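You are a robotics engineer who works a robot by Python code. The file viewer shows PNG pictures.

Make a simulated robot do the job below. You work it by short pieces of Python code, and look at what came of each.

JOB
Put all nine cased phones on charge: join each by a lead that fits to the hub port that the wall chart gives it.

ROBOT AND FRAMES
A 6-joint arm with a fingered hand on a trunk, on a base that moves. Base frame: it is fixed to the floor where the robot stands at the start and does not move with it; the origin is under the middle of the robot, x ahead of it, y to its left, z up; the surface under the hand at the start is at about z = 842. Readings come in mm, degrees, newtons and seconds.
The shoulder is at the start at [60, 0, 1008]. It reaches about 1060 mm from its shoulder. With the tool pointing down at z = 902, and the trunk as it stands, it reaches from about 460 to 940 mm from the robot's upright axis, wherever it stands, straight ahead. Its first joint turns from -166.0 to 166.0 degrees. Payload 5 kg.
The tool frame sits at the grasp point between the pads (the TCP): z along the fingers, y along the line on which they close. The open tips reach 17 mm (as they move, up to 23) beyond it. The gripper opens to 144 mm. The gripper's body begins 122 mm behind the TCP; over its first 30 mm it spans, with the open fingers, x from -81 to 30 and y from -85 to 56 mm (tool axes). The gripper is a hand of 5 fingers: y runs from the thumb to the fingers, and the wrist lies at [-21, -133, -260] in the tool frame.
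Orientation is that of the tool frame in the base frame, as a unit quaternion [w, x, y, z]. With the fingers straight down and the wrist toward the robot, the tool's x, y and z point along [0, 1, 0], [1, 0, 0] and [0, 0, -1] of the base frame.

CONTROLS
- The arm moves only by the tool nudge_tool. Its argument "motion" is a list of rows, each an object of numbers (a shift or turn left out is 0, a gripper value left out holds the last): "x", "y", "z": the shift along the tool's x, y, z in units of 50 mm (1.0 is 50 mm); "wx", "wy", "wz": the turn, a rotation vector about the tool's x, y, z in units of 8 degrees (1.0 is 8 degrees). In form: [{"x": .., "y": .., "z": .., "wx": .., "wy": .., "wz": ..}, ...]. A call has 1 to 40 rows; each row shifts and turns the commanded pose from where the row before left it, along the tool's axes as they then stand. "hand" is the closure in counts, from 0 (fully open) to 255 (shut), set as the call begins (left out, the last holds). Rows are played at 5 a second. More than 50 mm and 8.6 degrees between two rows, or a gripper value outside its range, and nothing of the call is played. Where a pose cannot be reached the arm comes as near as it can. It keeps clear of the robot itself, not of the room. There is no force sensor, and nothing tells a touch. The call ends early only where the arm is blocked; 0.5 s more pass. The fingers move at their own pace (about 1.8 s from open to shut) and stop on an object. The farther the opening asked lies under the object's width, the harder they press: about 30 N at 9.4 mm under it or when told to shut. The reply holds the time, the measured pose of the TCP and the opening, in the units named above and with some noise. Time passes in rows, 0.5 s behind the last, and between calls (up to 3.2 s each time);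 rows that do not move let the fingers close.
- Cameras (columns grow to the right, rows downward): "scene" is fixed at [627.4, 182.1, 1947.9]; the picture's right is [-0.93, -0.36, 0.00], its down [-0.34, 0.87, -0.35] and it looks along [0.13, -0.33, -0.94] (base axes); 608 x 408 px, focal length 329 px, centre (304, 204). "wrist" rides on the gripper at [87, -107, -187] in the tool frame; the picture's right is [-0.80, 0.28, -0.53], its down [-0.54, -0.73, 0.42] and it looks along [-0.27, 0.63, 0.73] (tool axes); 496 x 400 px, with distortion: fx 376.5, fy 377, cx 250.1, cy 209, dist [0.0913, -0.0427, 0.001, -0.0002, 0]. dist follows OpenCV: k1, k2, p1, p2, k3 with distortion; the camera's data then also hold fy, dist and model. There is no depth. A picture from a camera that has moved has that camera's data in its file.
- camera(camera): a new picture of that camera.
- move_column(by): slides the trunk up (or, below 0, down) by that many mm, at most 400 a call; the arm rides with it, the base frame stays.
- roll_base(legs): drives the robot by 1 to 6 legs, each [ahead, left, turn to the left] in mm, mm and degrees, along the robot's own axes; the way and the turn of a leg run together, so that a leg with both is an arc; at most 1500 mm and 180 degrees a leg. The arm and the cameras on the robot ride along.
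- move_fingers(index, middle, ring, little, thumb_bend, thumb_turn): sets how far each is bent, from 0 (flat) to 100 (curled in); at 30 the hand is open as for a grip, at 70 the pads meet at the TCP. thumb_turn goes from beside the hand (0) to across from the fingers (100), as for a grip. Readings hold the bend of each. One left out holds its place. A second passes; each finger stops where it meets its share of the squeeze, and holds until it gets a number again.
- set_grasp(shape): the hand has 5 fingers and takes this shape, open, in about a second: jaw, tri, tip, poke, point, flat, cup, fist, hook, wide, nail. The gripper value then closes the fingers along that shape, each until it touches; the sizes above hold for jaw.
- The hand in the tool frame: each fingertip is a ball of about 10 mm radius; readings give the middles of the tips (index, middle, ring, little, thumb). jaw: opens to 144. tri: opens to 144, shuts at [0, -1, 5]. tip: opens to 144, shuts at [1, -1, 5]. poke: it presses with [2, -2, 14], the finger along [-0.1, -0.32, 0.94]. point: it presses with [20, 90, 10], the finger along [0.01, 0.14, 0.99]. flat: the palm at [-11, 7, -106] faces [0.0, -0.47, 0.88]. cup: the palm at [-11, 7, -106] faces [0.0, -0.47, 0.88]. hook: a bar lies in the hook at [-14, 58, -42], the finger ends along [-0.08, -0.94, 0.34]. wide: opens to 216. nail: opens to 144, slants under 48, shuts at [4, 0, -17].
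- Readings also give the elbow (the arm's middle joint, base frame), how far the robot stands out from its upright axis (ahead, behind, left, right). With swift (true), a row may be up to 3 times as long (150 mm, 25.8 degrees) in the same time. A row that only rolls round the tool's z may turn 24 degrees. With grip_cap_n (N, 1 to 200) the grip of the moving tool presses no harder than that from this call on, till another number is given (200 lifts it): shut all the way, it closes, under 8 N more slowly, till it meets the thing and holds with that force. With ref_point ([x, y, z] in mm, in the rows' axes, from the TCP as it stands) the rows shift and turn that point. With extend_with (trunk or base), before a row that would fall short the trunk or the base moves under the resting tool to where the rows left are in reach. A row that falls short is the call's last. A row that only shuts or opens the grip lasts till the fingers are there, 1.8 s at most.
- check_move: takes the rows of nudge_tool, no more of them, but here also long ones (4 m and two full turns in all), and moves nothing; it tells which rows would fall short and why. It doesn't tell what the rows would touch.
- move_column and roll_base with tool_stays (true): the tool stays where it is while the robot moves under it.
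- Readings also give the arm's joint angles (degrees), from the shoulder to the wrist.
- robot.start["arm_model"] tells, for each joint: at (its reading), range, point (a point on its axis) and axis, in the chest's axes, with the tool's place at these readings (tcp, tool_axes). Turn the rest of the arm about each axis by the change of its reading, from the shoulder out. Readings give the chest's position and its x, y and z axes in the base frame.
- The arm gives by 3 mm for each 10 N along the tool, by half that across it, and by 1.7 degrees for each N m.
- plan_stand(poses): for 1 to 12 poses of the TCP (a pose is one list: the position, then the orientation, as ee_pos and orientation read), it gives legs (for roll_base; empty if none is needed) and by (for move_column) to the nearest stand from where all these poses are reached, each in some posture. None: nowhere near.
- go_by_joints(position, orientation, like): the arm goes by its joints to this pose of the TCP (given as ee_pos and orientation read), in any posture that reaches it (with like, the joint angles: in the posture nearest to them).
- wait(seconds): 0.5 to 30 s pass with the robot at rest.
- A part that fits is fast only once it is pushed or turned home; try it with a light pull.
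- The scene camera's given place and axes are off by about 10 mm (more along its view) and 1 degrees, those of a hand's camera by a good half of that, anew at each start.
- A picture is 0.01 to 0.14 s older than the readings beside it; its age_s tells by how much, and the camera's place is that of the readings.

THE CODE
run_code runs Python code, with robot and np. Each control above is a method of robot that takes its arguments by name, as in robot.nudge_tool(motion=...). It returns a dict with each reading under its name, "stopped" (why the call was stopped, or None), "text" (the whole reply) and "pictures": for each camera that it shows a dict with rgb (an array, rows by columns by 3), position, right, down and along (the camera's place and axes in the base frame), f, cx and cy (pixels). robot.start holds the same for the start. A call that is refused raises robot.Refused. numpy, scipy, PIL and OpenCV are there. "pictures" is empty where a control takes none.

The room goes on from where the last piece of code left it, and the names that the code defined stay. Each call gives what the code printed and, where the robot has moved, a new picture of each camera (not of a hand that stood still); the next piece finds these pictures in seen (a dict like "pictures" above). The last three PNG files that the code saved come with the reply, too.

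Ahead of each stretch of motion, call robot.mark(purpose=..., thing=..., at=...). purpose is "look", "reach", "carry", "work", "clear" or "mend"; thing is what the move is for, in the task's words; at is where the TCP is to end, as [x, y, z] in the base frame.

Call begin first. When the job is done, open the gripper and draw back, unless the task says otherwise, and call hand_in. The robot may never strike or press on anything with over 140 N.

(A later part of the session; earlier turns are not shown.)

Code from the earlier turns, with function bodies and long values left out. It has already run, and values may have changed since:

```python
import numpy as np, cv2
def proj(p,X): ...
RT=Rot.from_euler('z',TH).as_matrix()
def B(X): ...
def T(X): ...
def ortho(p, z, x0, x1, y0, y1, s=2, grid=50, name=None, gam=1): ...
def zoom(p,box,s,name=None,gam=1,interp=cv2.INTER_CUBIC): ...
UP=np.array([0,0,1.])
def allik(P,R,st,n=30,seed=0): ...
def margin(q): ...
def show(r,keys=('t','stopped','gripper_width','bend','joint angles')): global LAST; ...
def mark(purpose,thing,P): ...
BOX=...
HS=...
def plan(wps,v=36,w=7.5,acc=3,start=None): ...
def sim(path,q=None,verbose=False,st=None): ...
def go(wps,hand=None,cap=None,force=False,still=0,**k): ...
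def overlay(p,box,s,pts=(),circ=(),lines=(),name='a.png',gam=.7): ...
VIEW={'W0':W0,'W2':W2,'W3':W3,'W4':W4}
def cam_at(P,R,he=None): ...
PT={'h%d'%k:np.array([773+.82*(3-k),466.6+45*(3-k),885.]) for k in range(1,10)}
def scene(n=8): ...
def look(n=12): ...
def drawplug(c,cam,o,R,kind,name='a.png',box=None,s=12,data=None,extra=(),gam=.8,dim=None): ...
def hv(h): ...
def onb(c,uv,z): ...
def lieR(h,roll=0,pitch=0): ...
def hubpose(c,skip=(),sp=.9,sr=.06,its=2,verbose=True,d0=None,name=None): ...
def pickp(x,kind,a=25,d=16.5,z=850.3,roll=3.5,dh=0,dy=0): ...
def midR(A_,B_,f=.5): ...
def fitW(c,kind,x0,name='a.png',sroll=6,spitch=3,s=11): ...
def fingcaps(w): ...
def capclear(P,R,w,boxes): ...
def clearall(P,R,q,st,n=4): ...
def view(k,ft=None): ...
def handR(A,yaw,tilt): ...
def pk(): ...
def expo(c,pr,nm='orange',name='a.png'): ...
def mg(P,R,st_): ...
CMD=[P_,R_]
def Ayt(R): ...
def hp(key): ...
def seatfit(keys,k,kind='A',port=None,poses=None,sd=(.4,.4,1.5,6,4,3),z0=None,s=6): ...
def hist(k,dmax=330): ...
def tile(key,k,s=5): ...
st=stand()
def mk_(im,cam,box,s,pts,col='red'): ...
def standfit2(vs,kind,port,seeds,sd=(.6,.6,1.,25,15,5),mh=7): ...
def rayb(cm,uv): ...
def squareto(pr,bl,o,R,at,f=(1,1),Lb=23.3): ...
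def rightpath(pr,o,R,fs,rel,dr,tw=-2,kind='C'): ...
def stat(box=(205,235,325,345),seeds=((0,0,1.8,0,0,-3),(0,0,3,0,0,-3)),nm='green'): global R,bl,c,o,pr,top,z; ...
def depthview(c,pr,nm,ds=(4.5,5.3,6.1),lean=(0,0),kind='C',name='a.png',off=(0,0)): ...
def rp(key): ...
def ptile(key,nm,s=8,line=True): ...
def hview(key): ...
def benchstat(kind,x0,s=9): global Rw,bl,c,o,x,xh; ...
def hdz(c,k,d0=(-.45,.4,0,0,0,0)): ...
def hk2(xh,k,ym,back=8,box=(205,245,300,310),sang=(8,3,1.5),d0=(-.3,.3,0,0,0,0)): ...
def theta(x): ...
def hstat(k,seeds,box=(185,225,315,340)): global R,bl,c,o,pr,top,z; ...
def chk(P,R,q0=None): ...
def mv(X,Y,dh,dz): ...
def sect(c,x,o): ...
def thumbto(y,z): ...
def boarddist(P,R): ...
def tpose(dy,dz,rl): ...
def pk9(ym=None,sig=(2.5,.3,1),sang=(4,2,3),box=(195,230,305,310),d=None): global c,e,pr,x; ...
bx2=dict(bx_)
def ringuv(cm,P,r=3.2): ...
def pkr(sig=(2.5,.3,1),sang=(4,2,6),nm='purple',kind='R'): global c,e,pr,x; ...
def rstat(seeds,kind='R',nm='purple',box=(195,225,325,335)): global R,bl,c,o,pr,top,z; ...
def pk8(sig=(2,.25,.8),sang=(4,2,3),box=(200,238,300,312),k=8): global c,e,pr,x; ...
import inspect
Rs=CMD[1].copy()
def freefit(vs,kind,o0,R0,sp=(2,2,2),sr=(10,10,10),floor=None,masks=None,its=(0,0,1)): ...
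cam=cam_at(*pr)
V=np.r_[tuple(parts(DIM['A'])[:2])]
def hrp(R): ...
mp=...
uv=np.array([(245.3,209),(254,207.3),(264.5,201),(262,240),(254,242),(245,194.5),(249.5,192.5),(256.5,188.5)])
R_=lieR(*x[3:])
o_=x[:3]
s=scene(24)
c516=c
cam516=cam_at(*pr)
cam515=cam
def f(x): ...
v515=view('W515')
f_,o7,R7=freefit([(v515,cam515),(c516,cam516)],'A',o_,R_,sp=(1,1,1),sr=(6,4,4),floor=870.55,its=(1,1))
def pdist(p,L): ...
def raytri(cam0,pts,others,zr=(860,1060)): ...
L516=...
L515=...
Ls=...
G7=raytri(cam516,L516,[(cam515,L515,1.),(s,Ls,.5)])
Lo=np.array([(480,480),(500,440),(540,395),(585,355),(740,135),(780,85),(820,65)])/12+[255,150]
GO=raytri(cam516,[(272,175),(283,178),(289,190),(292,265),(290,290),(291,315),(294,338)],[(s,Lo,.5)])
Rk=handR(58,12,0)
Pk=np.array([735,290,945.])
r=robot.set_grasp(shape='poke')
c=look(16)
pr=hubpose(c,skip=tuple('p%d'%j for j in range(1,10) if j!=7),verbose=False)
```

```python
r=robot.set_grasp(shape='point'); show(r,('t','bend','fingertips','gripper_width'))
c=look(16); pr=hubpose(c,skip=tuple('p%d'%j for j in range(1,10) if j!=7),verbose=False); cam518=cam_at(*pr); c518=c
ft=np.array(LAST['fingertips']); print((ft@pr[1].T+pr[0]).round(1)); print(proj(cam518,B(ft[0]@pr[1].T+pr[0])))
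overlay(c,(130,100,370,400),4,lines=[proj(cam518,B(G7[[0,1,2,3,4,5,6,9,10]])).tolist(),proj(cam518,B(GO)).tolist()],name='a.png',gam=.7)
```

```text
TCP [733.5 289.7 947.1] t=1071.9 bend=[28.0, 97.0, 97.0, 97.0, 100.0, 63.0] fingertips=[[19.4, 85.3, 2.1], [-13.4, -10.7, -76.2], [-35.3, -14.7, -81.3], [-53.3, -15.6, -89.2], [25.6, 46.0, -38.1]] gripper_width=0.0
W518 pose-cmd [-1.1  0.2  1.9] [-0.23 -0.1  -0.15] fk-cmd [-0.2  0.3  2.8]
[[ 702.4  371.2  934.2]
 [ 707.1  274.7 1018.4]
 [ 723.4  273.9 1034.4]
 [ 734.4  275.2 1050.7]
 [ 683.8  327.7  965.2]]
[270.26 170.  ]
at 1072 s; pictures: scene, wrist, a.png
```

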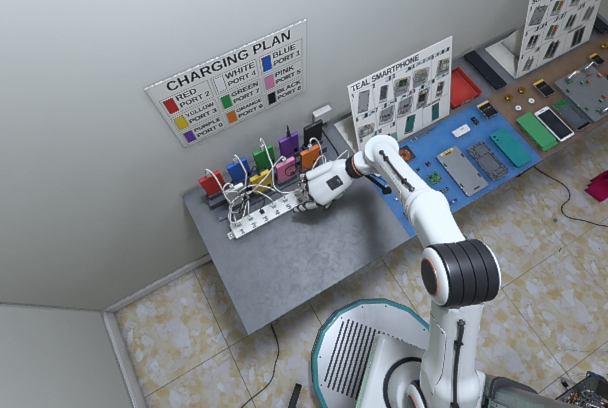

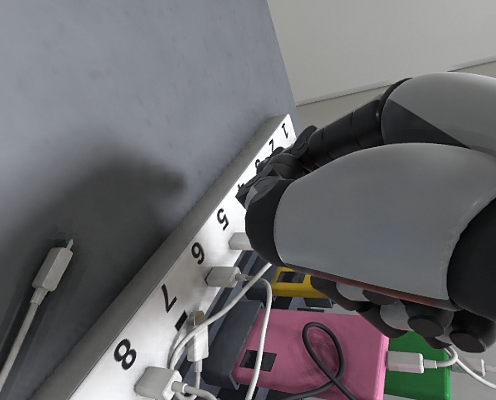

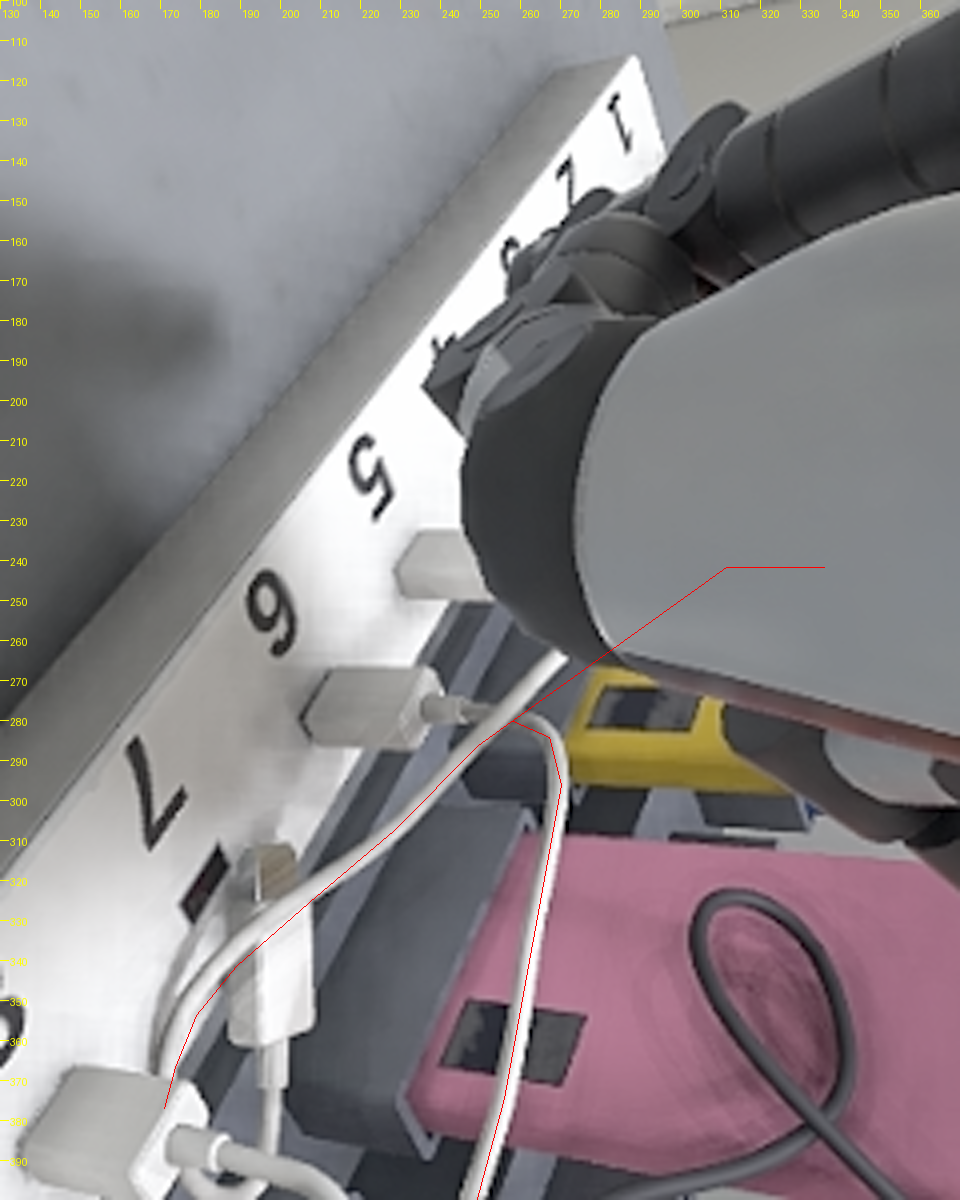

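```python
L518=[(171,370),(171,360),(175,347),(188,335),(205,323),(228,305),(248,285),(270,263)]
G7b=raytri(cam516,L516[:8],[(cam518,L518,1.),(s,Ls,.7)])
IB=np.array([19.4,85.3,2.1])
PC=[(IB,IB+[-.6,-8,-55],10),(IB+[-.6,-8,-55],(14,62,-100),12),((14,1,-55),(14,-20,-38),12),((14,-20,-38),(0,-52,-62),14),((-13,-5.8,-66),(-20,16,-32),10),((-20,16,-32),(-18,42,-52),11),((-42,12,-44),(-40,38,-55),11),((-58,15,-68),(-58,35,-72),12),((-24,-10,-125),(-24,-10,-126),58)]
def segd(p,L):
    L=np.array(L,float); a=L[:-1]; b=L[1:]; t=np.clip(((p[:,None]-a)*(b-a)).sum(2)/((b-a)**2).sum(1),0,1); return np.linalg.norm(a+t[...,None]*(b-a)-p[:,None],axis=2).min()
def pbox(k): p=PT['h%d'%k]; return (p+[-4.2,-7.8,0],p+[4.2,7.8,23.3])
def gaps(P,R,caps,cords,boxes,n=8):
    out=[]
    for i,(a,b,r) in enumerate(caps):
        p=P+(np.array(a)+np.linspace(0,1,15)[:,None]*(np.array(b)-a))@R.T
        for o,(lo,hi) in boxes.items(): out.append((round(float(np.linalg.norm(np.maximum(np.maximum(np.array(lo)-p,p-np.array(hi)),0),axis=1).min()-r),1),i,o))
        for o,L in cords.items(): out.append((round(float(segd(p,L)-r-2),1),i,o))
    return sorted(out)[:n]
cords={'green':[(783,258,873),(782,270,873),(780,283,877),(777,293,886),(773,306,899),(768,325,911),(766,350,922),(780,384,941)],'orange':[(771,333,900)]+GO.tolist(),'c8':[(769,243,894),(769,243,905),(775,232,920),(790,205,922),(800,170,905)],'c9':[(768,198,894),(768,198,905),(775,185,920),(800,150,915)]}
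boxes={'p6':pbox(6),'p8':pbox(8),'p9':pbox(9),'front':((839,195,800),(856,560,993)),'hub':bx2['hub']}
for A_,y_,t_ in [(62,-15,0),(62,-15,-8),(68,-20,-5),(72,-25,-5),(66,-10,-8)]:
    R=handR(A_,y_,t_); print((A_,y_,t_),(R@[.01,.14,.99]).round(2),R[2,1].round(2),gaps(np.array([787,307,890])-R@IB,R,PC,cords,boxes,7))
```

```text
(212, 282) [781. 256. 876.] e 28.0 range -3.0 3.0
(211.3, 272.5) [787. 265. 869.] e 7.2 range -4.0 5.0
(212.5, 260) [780. 272. 873.] e 27.2 range -5.0 4.0
(218.8, 247.5) [777. 280. 878.] e 16.9 range -4.0 3.0
(232.5, 230) [775. 293. 887.] e 5.3 range -4.0 3.0
(250, 210) [771. 305. 901.] e 3.3 range -3.0 4.0
(265, 183.8) [769. 324. 911.] e 0.9 range -4.0 4.0
(280, 157.5) [768. 344. 920.] e 0.3 range -4.0 5.0
(62, -15, 0) [ 0.48  0.01 -0.88] 0.0 [(-4.1, 0, 'green'), (2.9, 0, 'orange'), (8.5, 5, 'c8'), (9.5, 0, 'hub'), (9.5, 4, 'c8'), (10.8, 0, 'p6'), (13.2, 1, 'orange')]
(62, -15, -8) [ 0.44 -0.11 -0.89] -0.14 [(-3.6, 0, 'green'), (0.5, 0, 'orange'), (9.5, 0, 'hub'), (9.9, 0, 'p6'), (10.1, 1, 'orange'), (17.5, 1, 'green'), (17.9, 7, 'front')]
(68, -20, -5) [ 0.36 -0.07 -0.93] -0.09 [(-2.1, 0, 'green'), (-2.1, 0, 'orange'), (8.8, 1, 'orange'), (9.5, 0, 'hub'), (10.7, 0, 'p6'), (12.4, 5, 'c8'), (13.4, 4, 'c8')]
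(72, -25, -5) [ 0.29 -0.08 -0.95] -0.09 [(-4.5, 0, 'orange'), (-1.1, 0, 'green'), (7.5, 1, 'orange'), (9.3, 5, 'c8'), (9.5, 0, 'hub'), (10.3, 4, 'c8'), (11.0, 0, 'p6')]
(66, -10, -8) [ 0.39 -0.06 -0.92] -0.14 [(-2.6, 0, 'green'), (-1.0, 0, 'orange'), (7.2, 7, 'front'), (9.5, 0, 'hub'), (9.6, 1, 'orange'), (10.7, 0, 'p6'), (15.2, 5, 'orange')]
at 1072 s; pictures: none, as the robot has not moved
```

```python
r=robot.move_fingers(thumb_turn=96,thumb_bend=100); show(r,('t','bend','fingertips'))
IB=np.array(LAST['fingertips'][0]); Rh=handR(70,-22,-5)
def atI(p,R): return (np.array(p,float)-R@IB,R)
cords['green']=[(783,258,873),(781,270,873),(778,281,878),(775,293,887),(771,305,901),(769,324,911),(768,344,920),(780,384,941)]
wps=[atI((725,325,948),midR(Rk,Rh,.6)),atI((755,302,942),Rh),atI((769,300,928),Rh),atI((781,302,910),Rh),atI((790,306,889),Rh)]
path=plan(wps,v=20,w=6); 
for p,R in path: print((p+R@IB).round(0),gaps(p,R,PC,cords,boxes,3))
print(sim(path))
```

```text
TCP [733.6 290.  946.7] t=1073.0 bend=[28.0, 100.0, 100.0, 100.0, 100.0, 89.0] fingertips=[[20.5, 89.7, 0.0], [-13.9, -10.1, -81.6], [-34.6, -13.8, -88.8], [-52.4, -14.0, -94.6], [22.7, 45.7, -38.9]]
[702. 370. 936.] [(56.2, 0, 'green'), (61.2, 0, 'hub'), (66.7, 5, 'orange')]
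[705. 360. 940.] [(52.9, 0, 'green'), (63.1, 0, 'orange'), (63.9, 0, 'hub')]
[710. 347. 945.] [(48.4, 0, 'green'), (56.1, 0, 'orange'), (63.4, 0, 'p6')]
[718. 335. 948.] [(45.1, 0, 'green'), (49.9, 0, 'orange'), (60.5, 0, 'p6')]
[726. 324. 948.] [(42.1, 0, 'green'), (44.6, 0, 'orange'), (56.3, 0, 'p6')]
[735. 314. 947.] [(37.7, 0, 'orange'), (37.8, 0, 'green'), (51.9, 0, 'p6')]
[748. 305. 944.] [(29.4, 0, 'orange'), (32.7, 0, 'green'), (48.0, 0, 'p6')]
[761. 301. 936.] [(16.3, 0, 'orange'), (23.8, 0, 'green'), (41.3, 0, 'p6')]
[773. 300. 922.] [(4.1, 0, 'orange'), (10.2, 0, 'green'), (30.5, 0, 'p6')]
[783. 303. 906.] [(-0.6, 0, 'orange'), (1.8, 0, 'green'), (19.2, 7, 'front')]
[788. 305. 895.] [(-2.6, 0, 'orange'), (1.7, 0, 'green'), (11.9, 7, 'front')]
[790. 306. 889.] [(-3.1, 0, 'orange'), (1.6, 0, 'green'), (6.0, 1, 'orange')]
  sim: rows 12 err 0.0 jump 6 margin 45 q5 52..75 clear 9 ('curl', 'front') q [  60.   42.    0.   85. -118.  -52.   64.]
(True, array([  60.34,   42.17,    0.  ,   85.05, -117.66,  -51.92,   64.39]))
at 1073 s; pictures: scene, wrist
```

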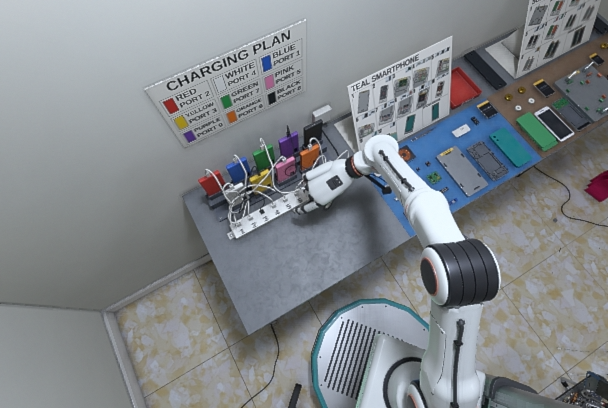

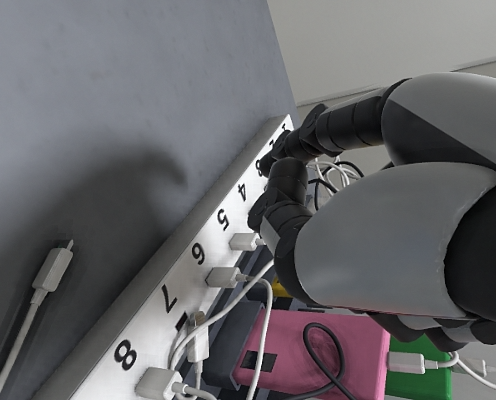

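```python
PC[0]=(IB,IB+[-.6,-10,-55],10); PC[1]=(IB+[-.6,-10,-55],(14,62,-100),12); PC[2]=((22.7,45.7,-38.9),(22,18,-30),12); PC[3]=((22,18,-30),(13,-10,-62),15)
for a in [(70,-22,-5),(70,-22,-10),(70,-28,-8)]:
    R=handR(*a); print(a,(R@[.01,.17,.98]).round(2),gaps(*atI((790,306,889),R),PC,cords,boxes,7))
Rh=handR(70,-24,-9)
mark('mend','the green phone\'s lead: hook its cord',atI((790,306,889),Rh)[0])
go([atI((725,325,948),midR(Rk,Rh,.6)),atI((755,302,942),Rh),atI((769,300,928),Rh),atI((779,302,912),Rh)],v=20,w=6)
c=look(12); pr=hubpose(c,skip=tuple('p%d'%j for j in range(1,10)),verbose=False); cam=cam_at(*pr); ib=pr[0]+pr[1]@np.array(LAST['fingertips'][0]); print(ib.round(1),proj(cam,B(ib)))
overlay(c,(170,90,350,270),5,lines=[proj(cam,B(np.array(cords['green'],float))).tolist(),proj(cam,B(GO)).tolist()],name='a.png',gam=.7)
```

```text
(70, -22, -5) [ 0.33 -0.05 -0.94] [(-4.6, 0, 'orange'), (1.6, 0, 'green'), (6.8, 1, 'orange'), (6.9, 3, 'c8'), (8.5, 0, 'hub'), (8.6, 5, 'c8'), (9.6, 4, 'c8')]
(70, -22, -10) [ 0.3  -0.12 -0.94] [(-6.5, 0, 'orange'), (2.1, 0, 'green'), (5.3, 1, 'orange'), (6.4, 7, 'front'), (8.5, 0, 'hub'), (10.5, 3, 'c8'), (12.6, 0, 'p6')]
(70, -28, -8) [ 0.3  -0.12 -0.94] [(-6.5, 0, 'orange'), (2.1, 0, 'green'), (5.2, 1, 'orange'), (8.5, 0, 'hub'), (10.6, 5, 'c8'), (11.6, 4, 'c8'), (12.6, 0, 'p6')]
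  sim: rows 11 err 0.0 jump 7 margin 39 q5 50..75 clear 24 ('curl', 'front') q [  59.   37.    0.   88. -125.  -50.   71.]
TCP [760.6 216.5 934.8] t=1075.7 stopped=None gripper_width=42.8 bend=[28.0, 100.0, 100.0, 100.0, 100.0, 89.0] joint angles=[58.9, 36.9, 0.0, 87.9, -125.2, -50.0, 71.6]
   meas-cmd [1.1 2.  1.8] [0.05 0.02 0.2 ]
W519 pose-cmd [0.9 0.9 2. ] [0.05 0.06 0.19] fk-cmd [1.1 1.6 3. ]
[779.2 304.2 914.6] [272.32 163.51]
at 1076 s; pictures: scene, wrist, a.png
```

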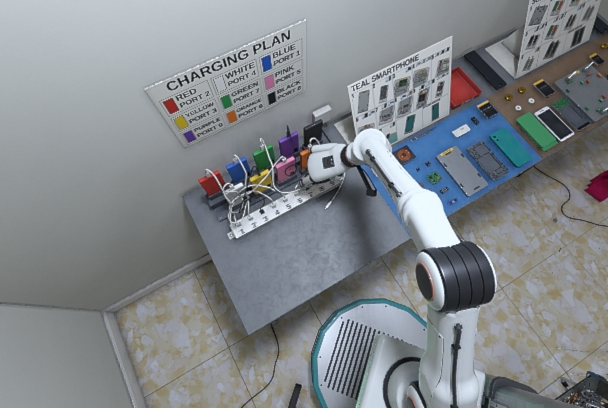

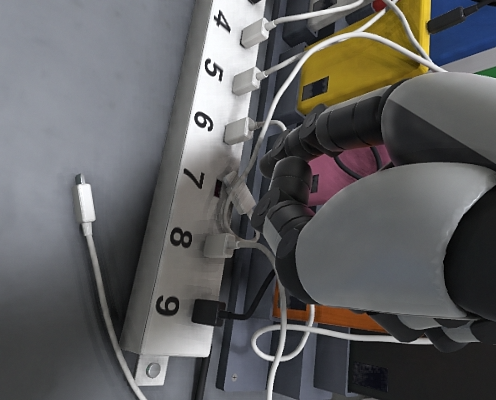

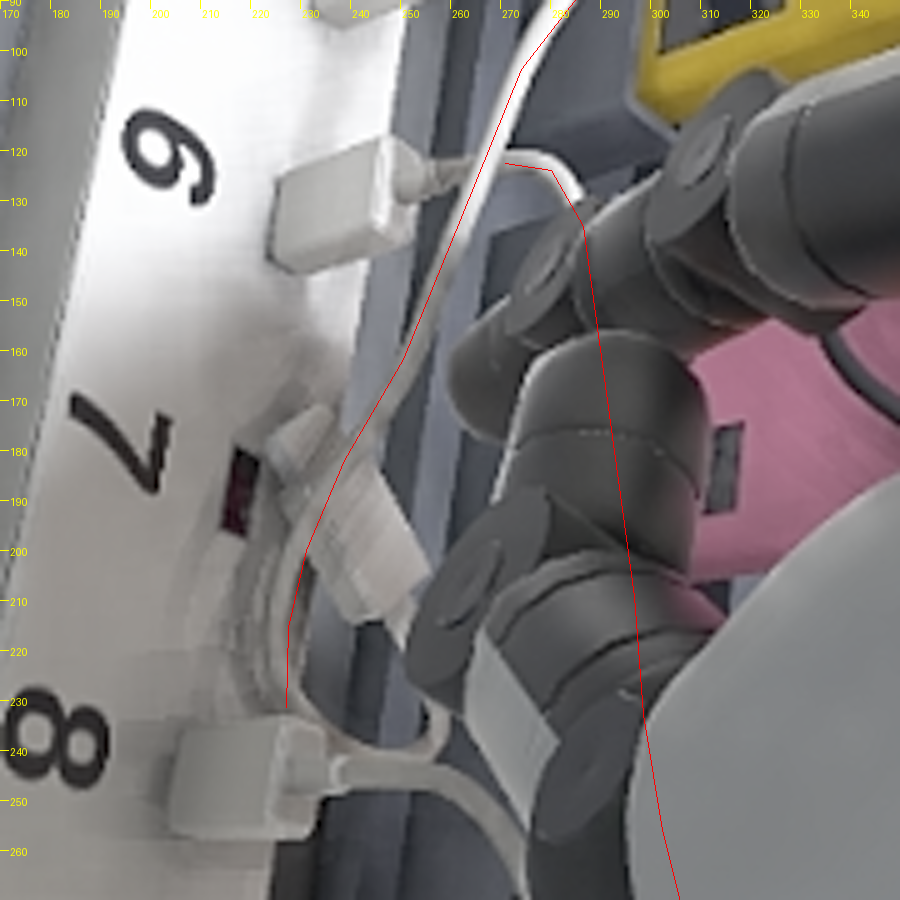

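```python
mark('mend','the green phone\'s lead: draw it to the front',atI((742,305,885),Rh)[0])
go([atI((786,303,898),Rh),atI((788,304,887.5),Rh)],v=10,force=True)
go([atI((770,304,885),Rh),atI((742,305,883),Rh)],v=10,force=True)
c=look(12); pr=hubpose(c,skip=tuple('p%d'%j for j in range(1,10)),verbose=False); cam=cam_at(*pr); ib=pr[0]+pr[1]@np.array(LAST['fingertips'][0]); print(ib.round(1),proj(cam,B(ib)))
zoom(c,(190,60,390,280),4.5,'a.png',gam=.7)
```

```text
sim: rows 5 err 0.0 jump 1 margin 39 q5 48..50 clear 11 ('curl', 'front') q [  59.   40.    0.   87. -124.  -48.   70.]
TCP [768.  217.1 909.7] t=1077.1 stopped=None gripper_width=42.8 bend=[28.0, 100.0, 100.0, 100.0, 100.0, 89.0] joint angles=[58.6, 40.0, 0.0, 86.6, -124.3, -48.2, 69.5]
   meas-cmd [-0.5  0.6  1.2] [-0.1   0.13  0.26]
  sim: rows 7 err 0.0 jump 2 margin 40 q5 45..48 clear 14 ('curl', 'front') q [  60.   35.    0.   97. -121.  -45.   62.]
TCP [723.3 218.4 906.2] t=1078.9 stopped=None gripper_width=42.8 bend=[28.0, 100.0, 100.0, 100.0, 100.0, 89.0] joint angles=[60.1, 34.4, 0.0, 96.8, -121.1, -45.3, 62.3]
   meas-cmd [0.8 0.9 2.2] [ 0.04 -0.08  0.31]
W520 pose-cmd [0.2 0.6 2.2] [ 0.08 -0.03  0.26] fk-cmd [0.5 0.2 3.8]
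[741.7 305.8 886.3] [272.32 163.51]
at 1079 s; pictures: scene, wrist, a.png
```

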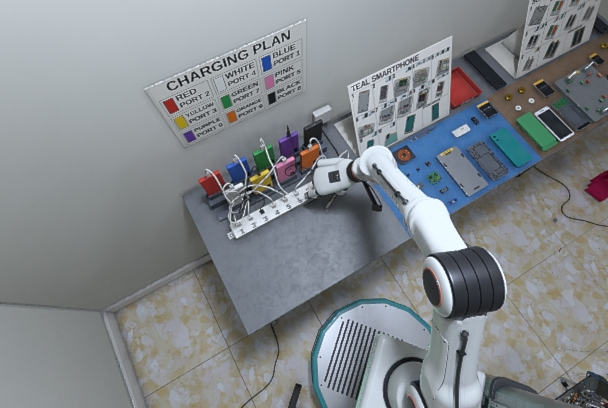

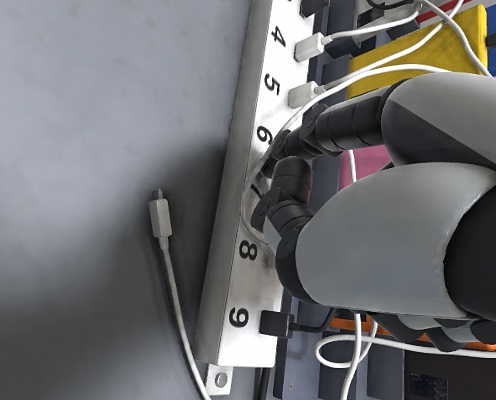

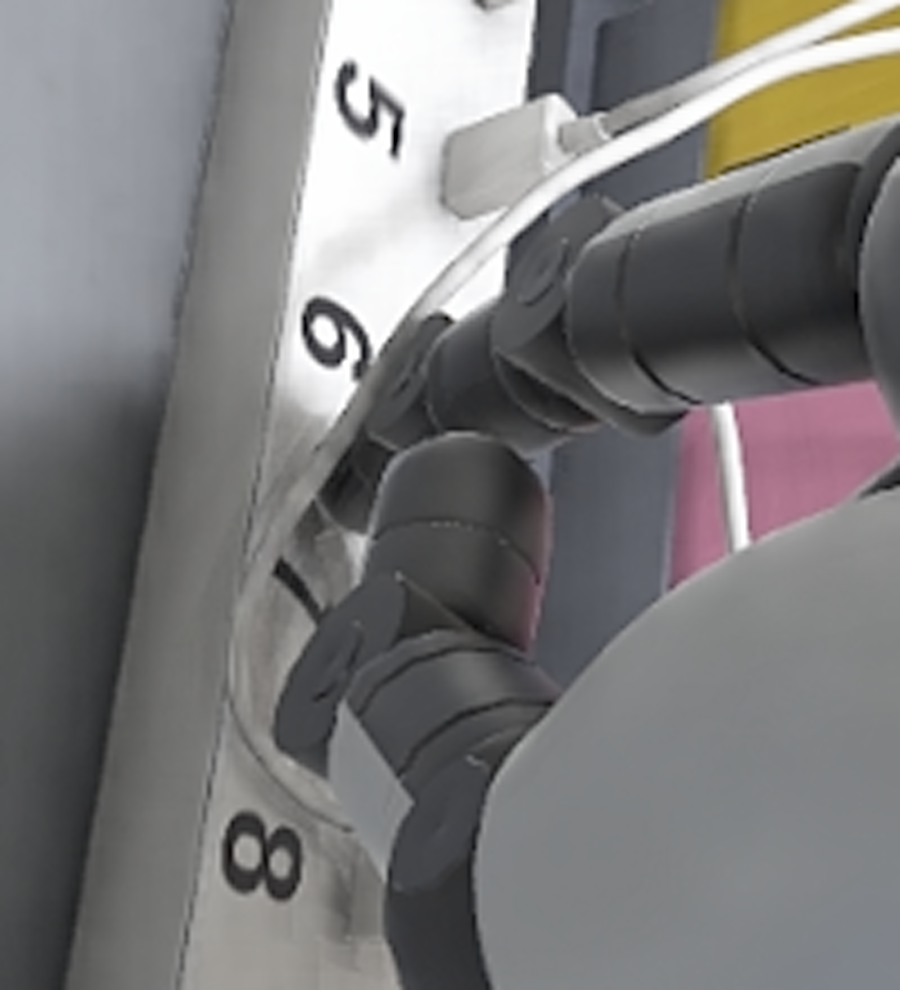

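```python
Rh2=handR(76,-26,-9)
mark('mend','the green phone\'s lead: draw it onto the bench',atI((668,318,856),Rh2)[0])
go([atI((720,307,878),Rh),atI((702,310,863),midR(Rh,Rh2)),atI((668,318,855),Rh2)],v=10,force=True)
c=look(12); pr=hubpose(c,skip=tuple('p%d'%j for j in range(1,10)),verbose=False); cam=cam_at(*pr); ib=pr[0]+pr[1]@np.array(LAST['fingertips'][0]); print(ib.round(1),proj(cam,B(ib)))
zoom(c,(190,60,390,280),4.5,'a.png',gam=.7); s=scene(12); zoom(s,(260,140,370,230),9,'b.png',gam=.8)
```

```text
sim: rows 11 err 0.0 jump 2 margin 39 q5 43..45 clear 48 ('knuckle', 'hub') q [  62.   31.    0.  108. -120.  -43.   61.]
TCP [644.1 231.6 876. ] t=1081.6 stopped=None gripper_width=42.8 bend=[28.0, 100.0, 100.0, 100.0, 100.0, 89.0] joint angles=[61.8, 30.2, 0.0, 108.3, -119.7, -43.5, 60.7]
   meas-cmd [-1.8  0.9  2.1] [-0.08 -0.19  0.11]
W521 pose-cmd [-1.8 -0.3  2. ] [-0.07 -0.11  0.12] fk-cmd [-0.6 -0.9  3.7]
[666.1 318.7 858. ] [272.32 163.51]
at 1082 s; pictures: scene, wrist, a.png, b.png
```

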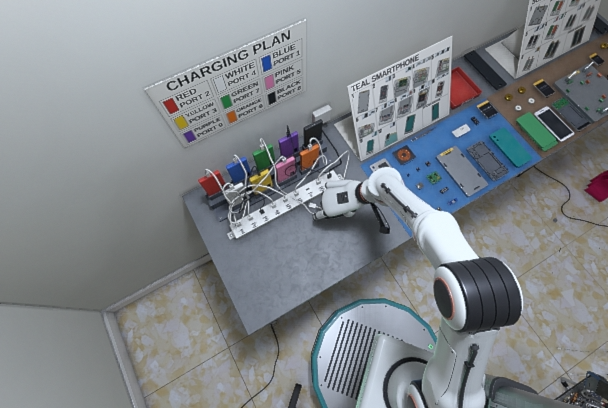

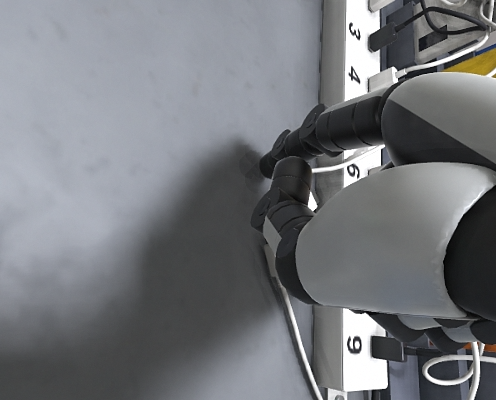

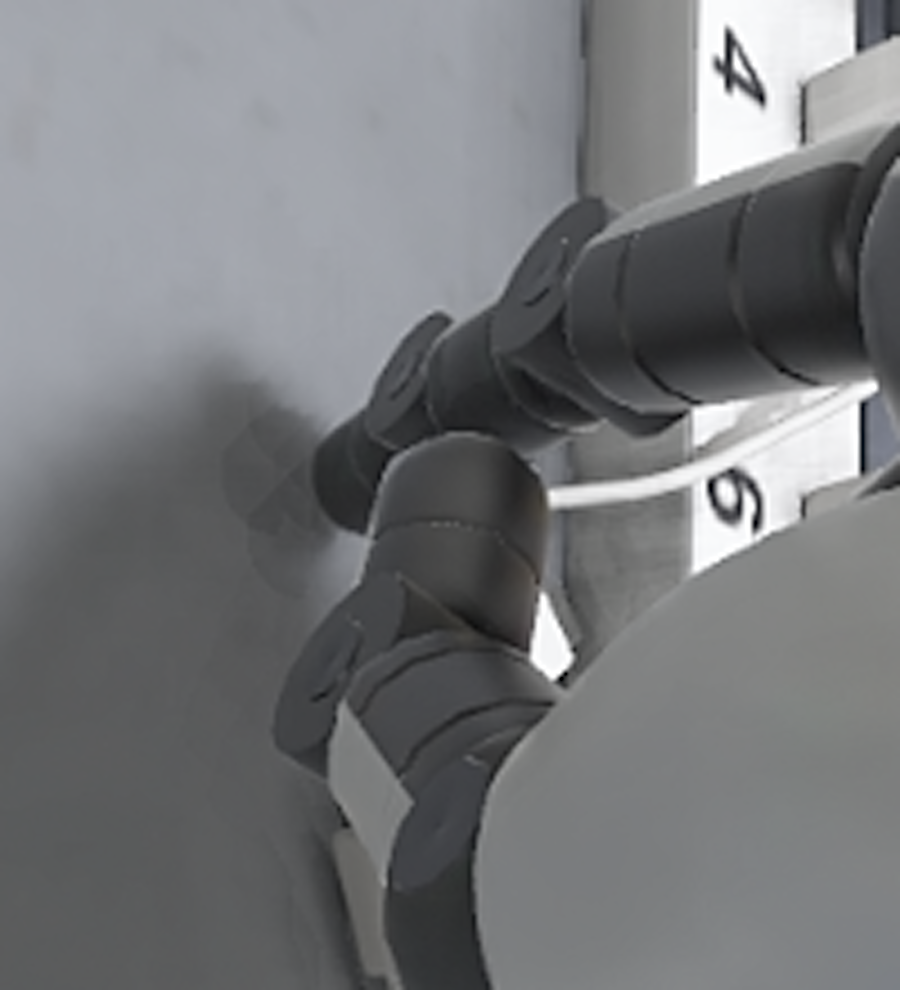

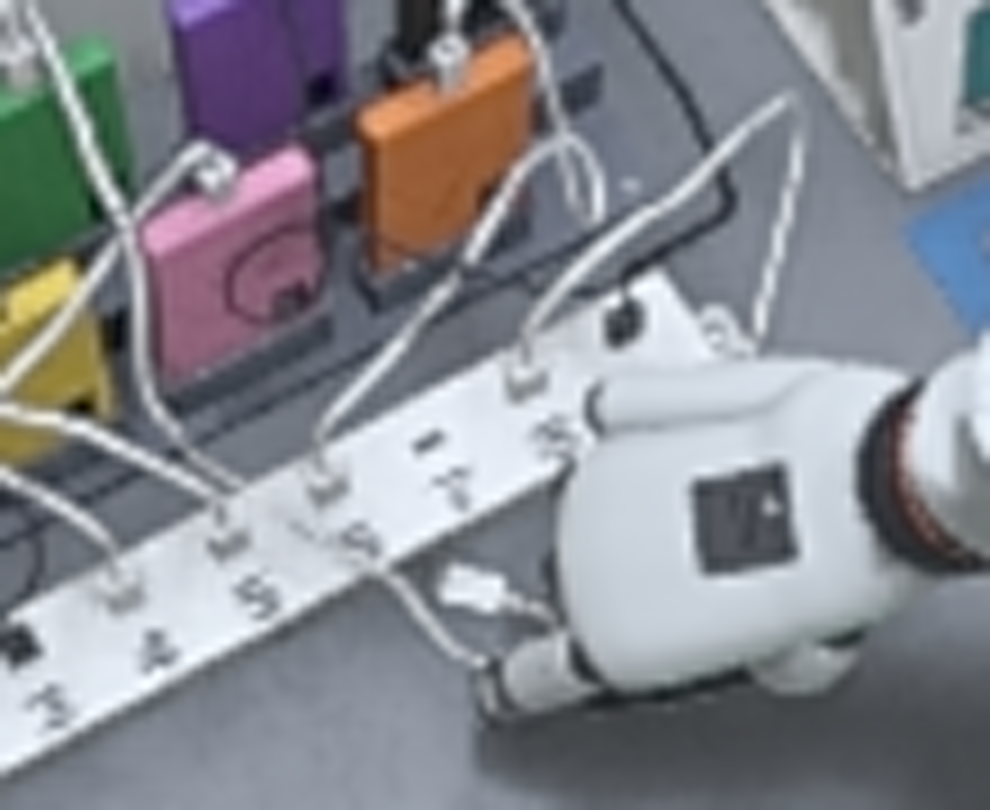

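```python
print(onb(s,np.array([445,570])/9+[260,140],846).round(0),onb(s,np.array([500,600])/9+[260,140],846).round(0),onb(s,np.array([548,615])/9+[260,140],843).round(0))
mark('mend','the green phone\'s lead: its hub plug on the bench',atI((728,296,896),Rh2)[0])
go([atI((667,316,878),Rh2),atI((695,304,898),Rh2),atI((728,296,898),Rh2)],v=18,force=True)
c=look(12); pr=hubpose(c,skip=tuple('p%d'%j for j in range(1,10) if j!=7),verbose=False); cam=cam_at(*pr); ib=pr[0]+pr[1]@np.array(LAST['fingertips'][0]); print(ib.round(1),proj(cam,B(ib)))
ortho(dict(cam,rgb=c['rgb']),846,620,760,210,380,5,20,'a.png',.7)
```

```text
[729. 306. 846.] [706. 294. 846.] [692. 280. 843.]
  sim: rows 8 err 0.0 jump 3 margin 38 q5 44..52 clear 57 ('knuckle', 'table') q [  61.   35.    0.   94. -126.  -52.   75.]
TCP [705.4 208.6 917.8] t=1083.5 stopped=None gripper_width=42.8 bend=[28.0, 100.0, 100.0, 100.0, 100.0, 89.0] joint angles=[61.5, 34.4, 0.0, 93.7, -125.8, -52.3, 74.8]
   meas-cmd [-0.5 -0.1  0.9] [-0.03  0.3   0.21]
W522 pose-cmd [-0.6 -1.   1.1] [0.01 0.27 0.25] fk-cmd [ 0.4 -1.5  3.2]
[726.9 295.7 900. ] [272.32 163.51]
at 1084 s; pictures: scene, wrist, a.png
```

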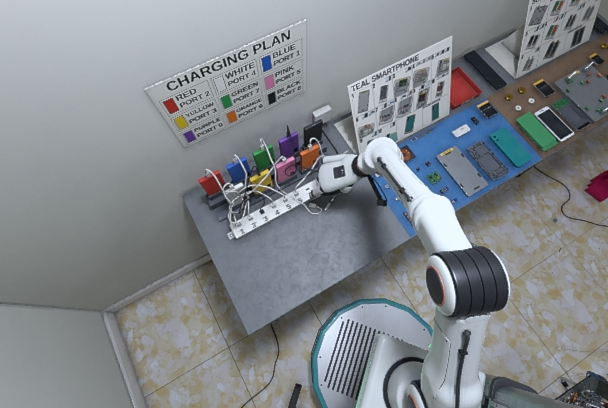

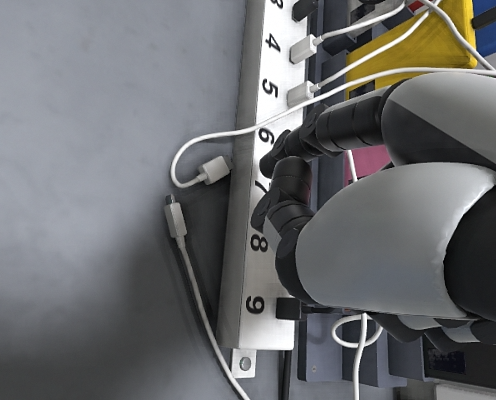

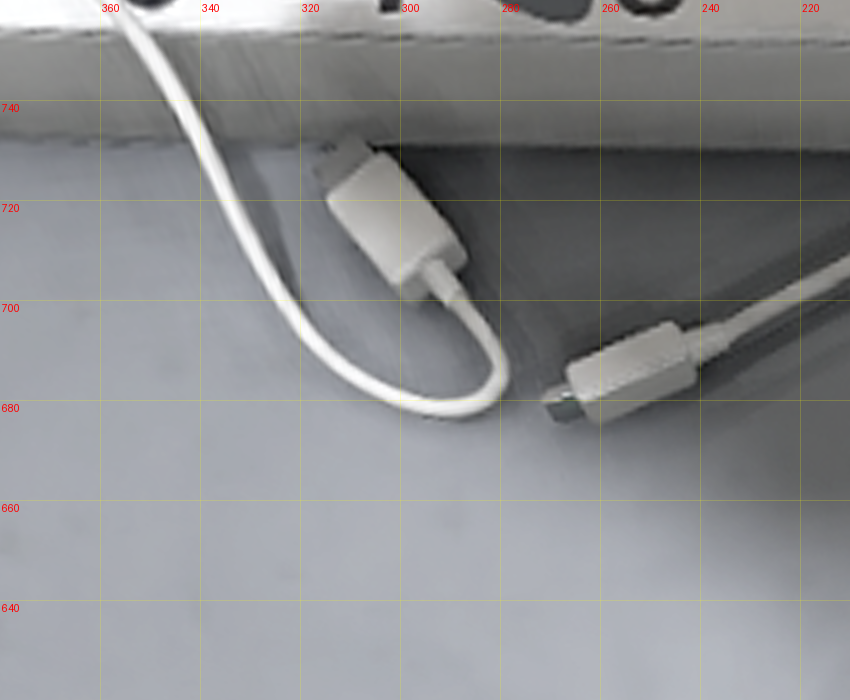

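```python
cc=dict(c); cc.update(cam); cc['pr']=pr
x7,(o7,R7)=fitW(cc,'A',[722,307,38,0,0],name='a.png')
best_=[]
for ro in (-70,-40,0,40,70):
    print(ro,end=''); xC,(oC,RC)=fitW(cc,'C',[682,264,112,ro,0],name=None,sroll=15)
zoom(c,(140,175,220,255),11,'b.png',gam=.7)
```

```text
bench fit 62.8 [723.6 308.4  39.7  -1.8  -4. ]
-70   bench fit 61.0 [680.5 264.1 112.8 -85.9  -1. ]
-40   bench fit 68.1 [681.2 264.4 112.3 -27.8  -0.2]
0   bench fit 66.0 [681.3 264.4 113.2  20.5   0. ]
40   bench fit 65.9 [681.2 264.4 113.3  21.6   0. ]
70   bench fit 51.4 [682.5 265.  113.   60.1  -0. ]
at 1084 s; pictures: a.png, b.png
```

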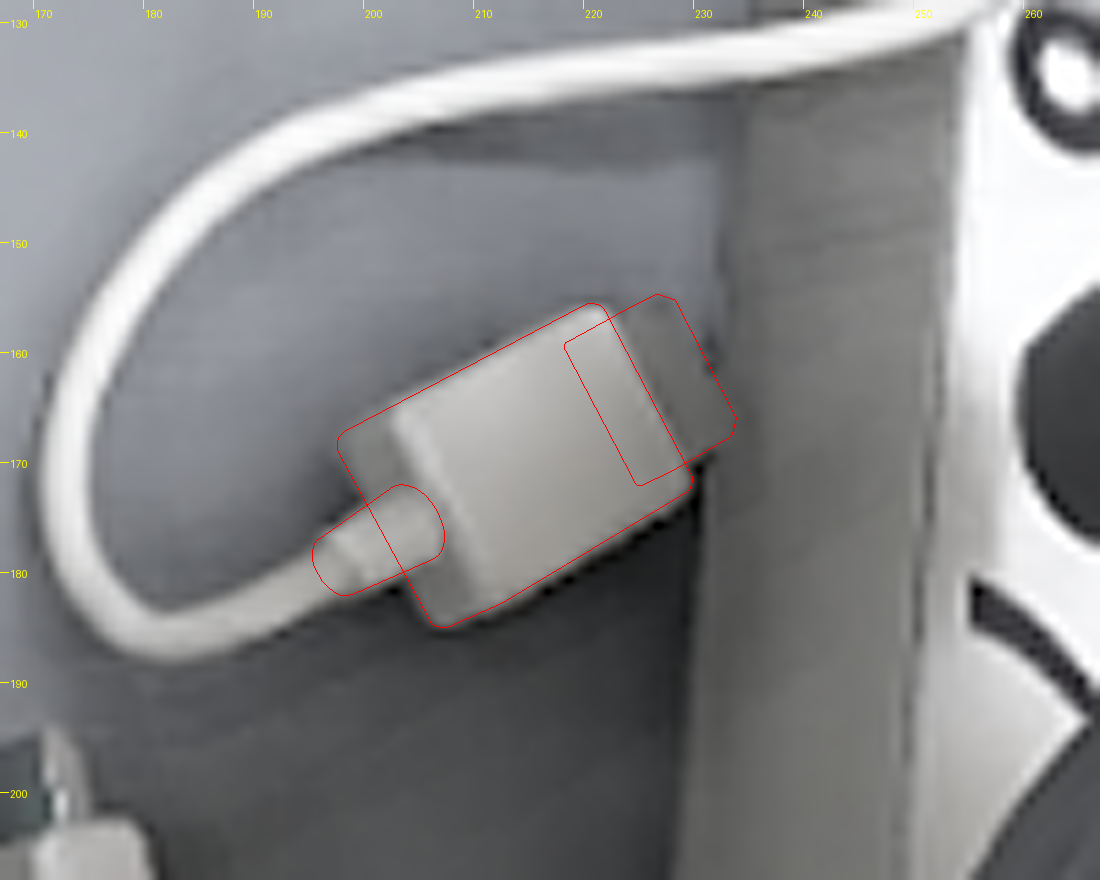

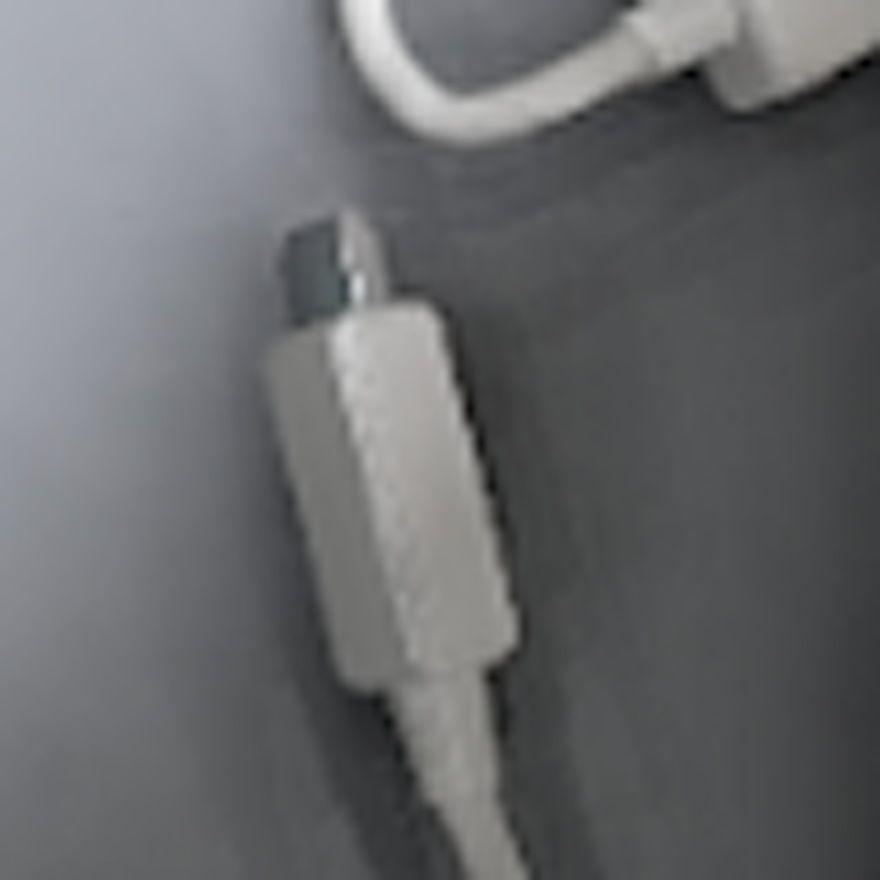

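```python
bx3=dict(hub=bx2['hub'],tab=bx2['tab'],p8=pbox(8),p9=pbox(9),p6=pbox(6),p5=pbox(5))
q_=np.array(LAST['joint angles'],float)
for G,h in [((655,240),105),((650,238),120),((642,232),135),((640,232),150),((655,370),110),((645,370),135),((638,340),160),((635,330),180),((635,320),200)]:
    o_=np.array(G)+hv(h)[:2]*17.5; P,R=pickp([o_[0],o_[1],h],'C',a=28)
    qs=[q for q in allik(P,R,st,16) if q[5]<0]
    print(G,h,capclear(P,R,20,bx3)[:2],[(round(margin(q)),q.round(0).tolist(),clearall(P,R,q,st,2)) for q in qs])
```

```text
(655, 240) 105 [(18.1, 6, 'hub'), (19.8, 3, 'hub')] [(47, [72.0, 47.0, 0.0, 100.0, -93.0, -59.0, 100.0], [(9, ('curl2', 'table'), [705.0, 199.0, 865.0]), (11, ('curl', 'table'), [689.0, 169.0, 867.0])])]
(650, 238) 120 [(13.5, 6, 'hub'), (21.0, 5, 'hub')] [(58, [71.0, 52.0, 0.0, 89.0, -102.0, -71.0, 106.0], [(9, ('curl2', 'table'), [709.0, 211.0, 865.0]), (11, ('curl', 'table'), [701.0, 178.0, 867.0])])]
(642, 232) 135 [(15.9, 6, 'hub'), (28.3, 5, 'hub')] [(57, [71.0, 57.0, 0.0, 77.0, -107.0, -85.0, 109.0], [(9, ('curl2', 'table'), [706.0, 221.0, 865.0]), (11, ('curl', 'table'), [707.0, 187.0, 867.0])])]
(640, 232) 150 [(16.9, 6, 'hub'), (33.3, 5, 'hub')] [(55, [68.0, 63.0, 0.0, 65.0, -109.0, -99.0, 113.0], [(8, ('curl', 'hub'), [714.0, 206.0, 867.0]), (9, ('curl2', 'table'), [704.0, 238.0, 865.0])])]
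(655, 370) 110 [(14.5, 6, 'hub'), (18.5, 5, 'hub')] [(39, [59.0, 43.0, 0.0, 108.0, -85.0, -53.0, 94.0], [(9, ('curl2', 'table'), [708.0, 333.0, 865.0]), (11, ('curl', 'table'), [695.0, 302.0, 867.0])])]
(645, 370) 135 [(12.9, 6, 'hub'), (25.3, 5, 'hub')] [(55, [59.0, 50.0, 0.0, 92.0, -102.0, -72.0, 103.0], [(9, ('curl2', 'table'), [709.0, 359.0, 865.0]), (11, ('curl', 'table'), [710.0, 325.0, 867.0])])]
(638, 340) 160 [(20.7, 6, 'hub'), (39.2, 5, 'hub')] [(54, [58.0, 60.0, 0.0, 72.0, -110.0, -96.0, 109.0], [(6, ('curl', 'hub'), [716.0, 327.0, 867.0]), (9, ('curl2', 'table'), [700.0, 357.0, 865.0])])]
(635, 330) 180 [(33.1, 6, 'hub'), (54.0, 5, 'hub')] [(50, [54.0, 68.0, 0.0, 57.0, -111.0, -114.0, 112.0], [(8, ('palm', 'hub'), [709.0, 315.0, 932.0]), (9, ('curl2', 'table'), [688.0, 367.0, 865.0])])]
(635, 320) 200 [(43.5, 1, 'hub'), (43.8, 6, 'hub')] [(30, [50.0, 75.0, 0.0, 43.0, -109.0, -134.0, 115.0], [(-2, ('wr', 'front'), [796.0, 243.0, 1026.0]), (0, ('fore', 'front'), [812.0, 230.0, 1045.0])])]
at 1084 s; pictures: none, as the robot has not moved
```

```python
Rh3=handR(80,-26,4); print((Rh3@[.01,.17,.98]).round(2))
pc=np.array([681.2,264.4,0])-13*hv(112.5); n_=hv(202.5)
def ic(l,z,R=Rh3): return atI(pc+n_*l+UP*z,R)
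bx4=dict(bx3,bench=bx2['bench'])
print(gaps(*ic(-15,855),PC,{},bx4,5))
mark('work','USB-C plug of the black phone\'s lead: slide it clear of the hub',ic(12,852)[0])
go([ic(-22,885,midR(Rh2,Rh3)),ic(-17,866),ic(-15,855.5)],v=18,force=True)
go([ic(0,855.5),ic(8,855),ic(10,852)],v=6,force=True)
c=look(12); pr=hubpose(c,skip=tuple('p%d'%j for j in range(1,10) if j!=7),verbose=False); cam=cam_at(*pr); ib=pr[0]+pr[1]@np.array(LAST['fingertips'][0]); print(ib.round(1),(pc+n_*10).round(1))
zoom(c,(220,110,340,230),7,'a.png',gam=.7)
```

```text
[ 0.25  0.14 -0.95]
[(4.8, 0, 'bench'), (24.0, 3, 'bench'), (24.5, 0, 'hub'), (27.0, 2, 'bench'), (30.4, 6, 'hub')]
  sim: rows 8 err 0.0 jump 4 margin 39 q5 52..64 clear 32 ('curl2', 'hub') q [  72.   45.    0.   91. -108.  -64.   61.]
TCP [677.4 170.2 853.8] t=1085.6 stopped=None gripper_width=42.8 bend=[28.0, 100.0, 100.0, 100.0, 100.0, 89.0] joint angles=[71.9, 44.6, 0.0, 91.1, -108.0, -64.1, 60.8]
   meas-cmd [0.1 1.2 1. ] [0.03 0.14 0.38]
  sim: rows 7 err 0.0 jump 1 margin 53 q5 64..64 clear 33 ('curl2', 'hub') q [  74.   44.    0.   94. -108.  -64.   58.]
TCP [652.3 159.  850.9] t=1087.4 stopped=None gripper_width=43.0 bend=[28.0, 100.0, 100.0, 100.0, 100.0, 89.0] joint angles=[74.0, 43.4, 0.0, 94.2, -107.8, -64.3, 58.0]
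   meas-cmd [-1.9 -0.4  1.6] [0.03 0.14 0.38]
W523 pose-cmd [-1.1 -0.5  1.7] [0.03 0.11 0.36] fk-cmd [-0.2  0.4  2.2]
[675.6 248.2 854.3] [676.9 248.6   0. ]
at 1087 s; pictures: scene, wrist, a.png
```

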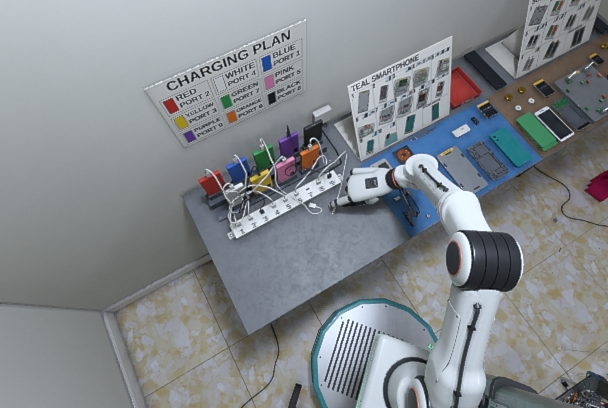

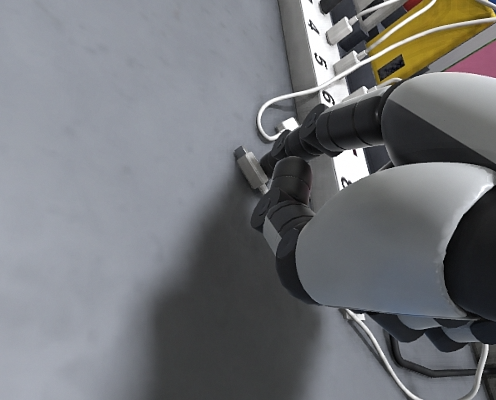

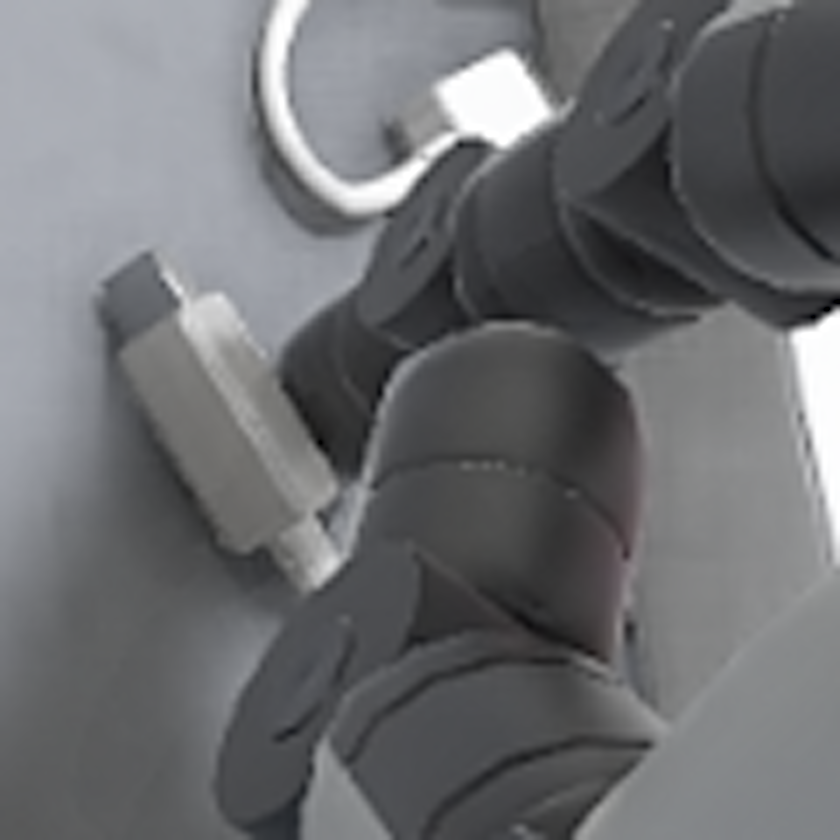

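```python
cc=dict(c); cc.update(cam); cc['pr']=pr
for ro in (-100,-80,-60,60):
    print(ro,end=''); xC_,(oC,RC)=fitW(cc,'C',[660,256,115,ro,0],name='a.png' if ro==-80 else None,sroll=10)
```

```text
-100   bench fit 24.1 [660.9 255.4 113.9 -91.6   1.3]
-80   bench fit 41.9 [656.4 251.8 122.7 -90.   -2.5]
-60   bench fit 39.2 [656.2 251.6 121.  -57.3  -3. ]
60   bench fit 40.3 [655.5 251.  124.   73.7  -2.2]
at 1087 s; pictures: a.png
```

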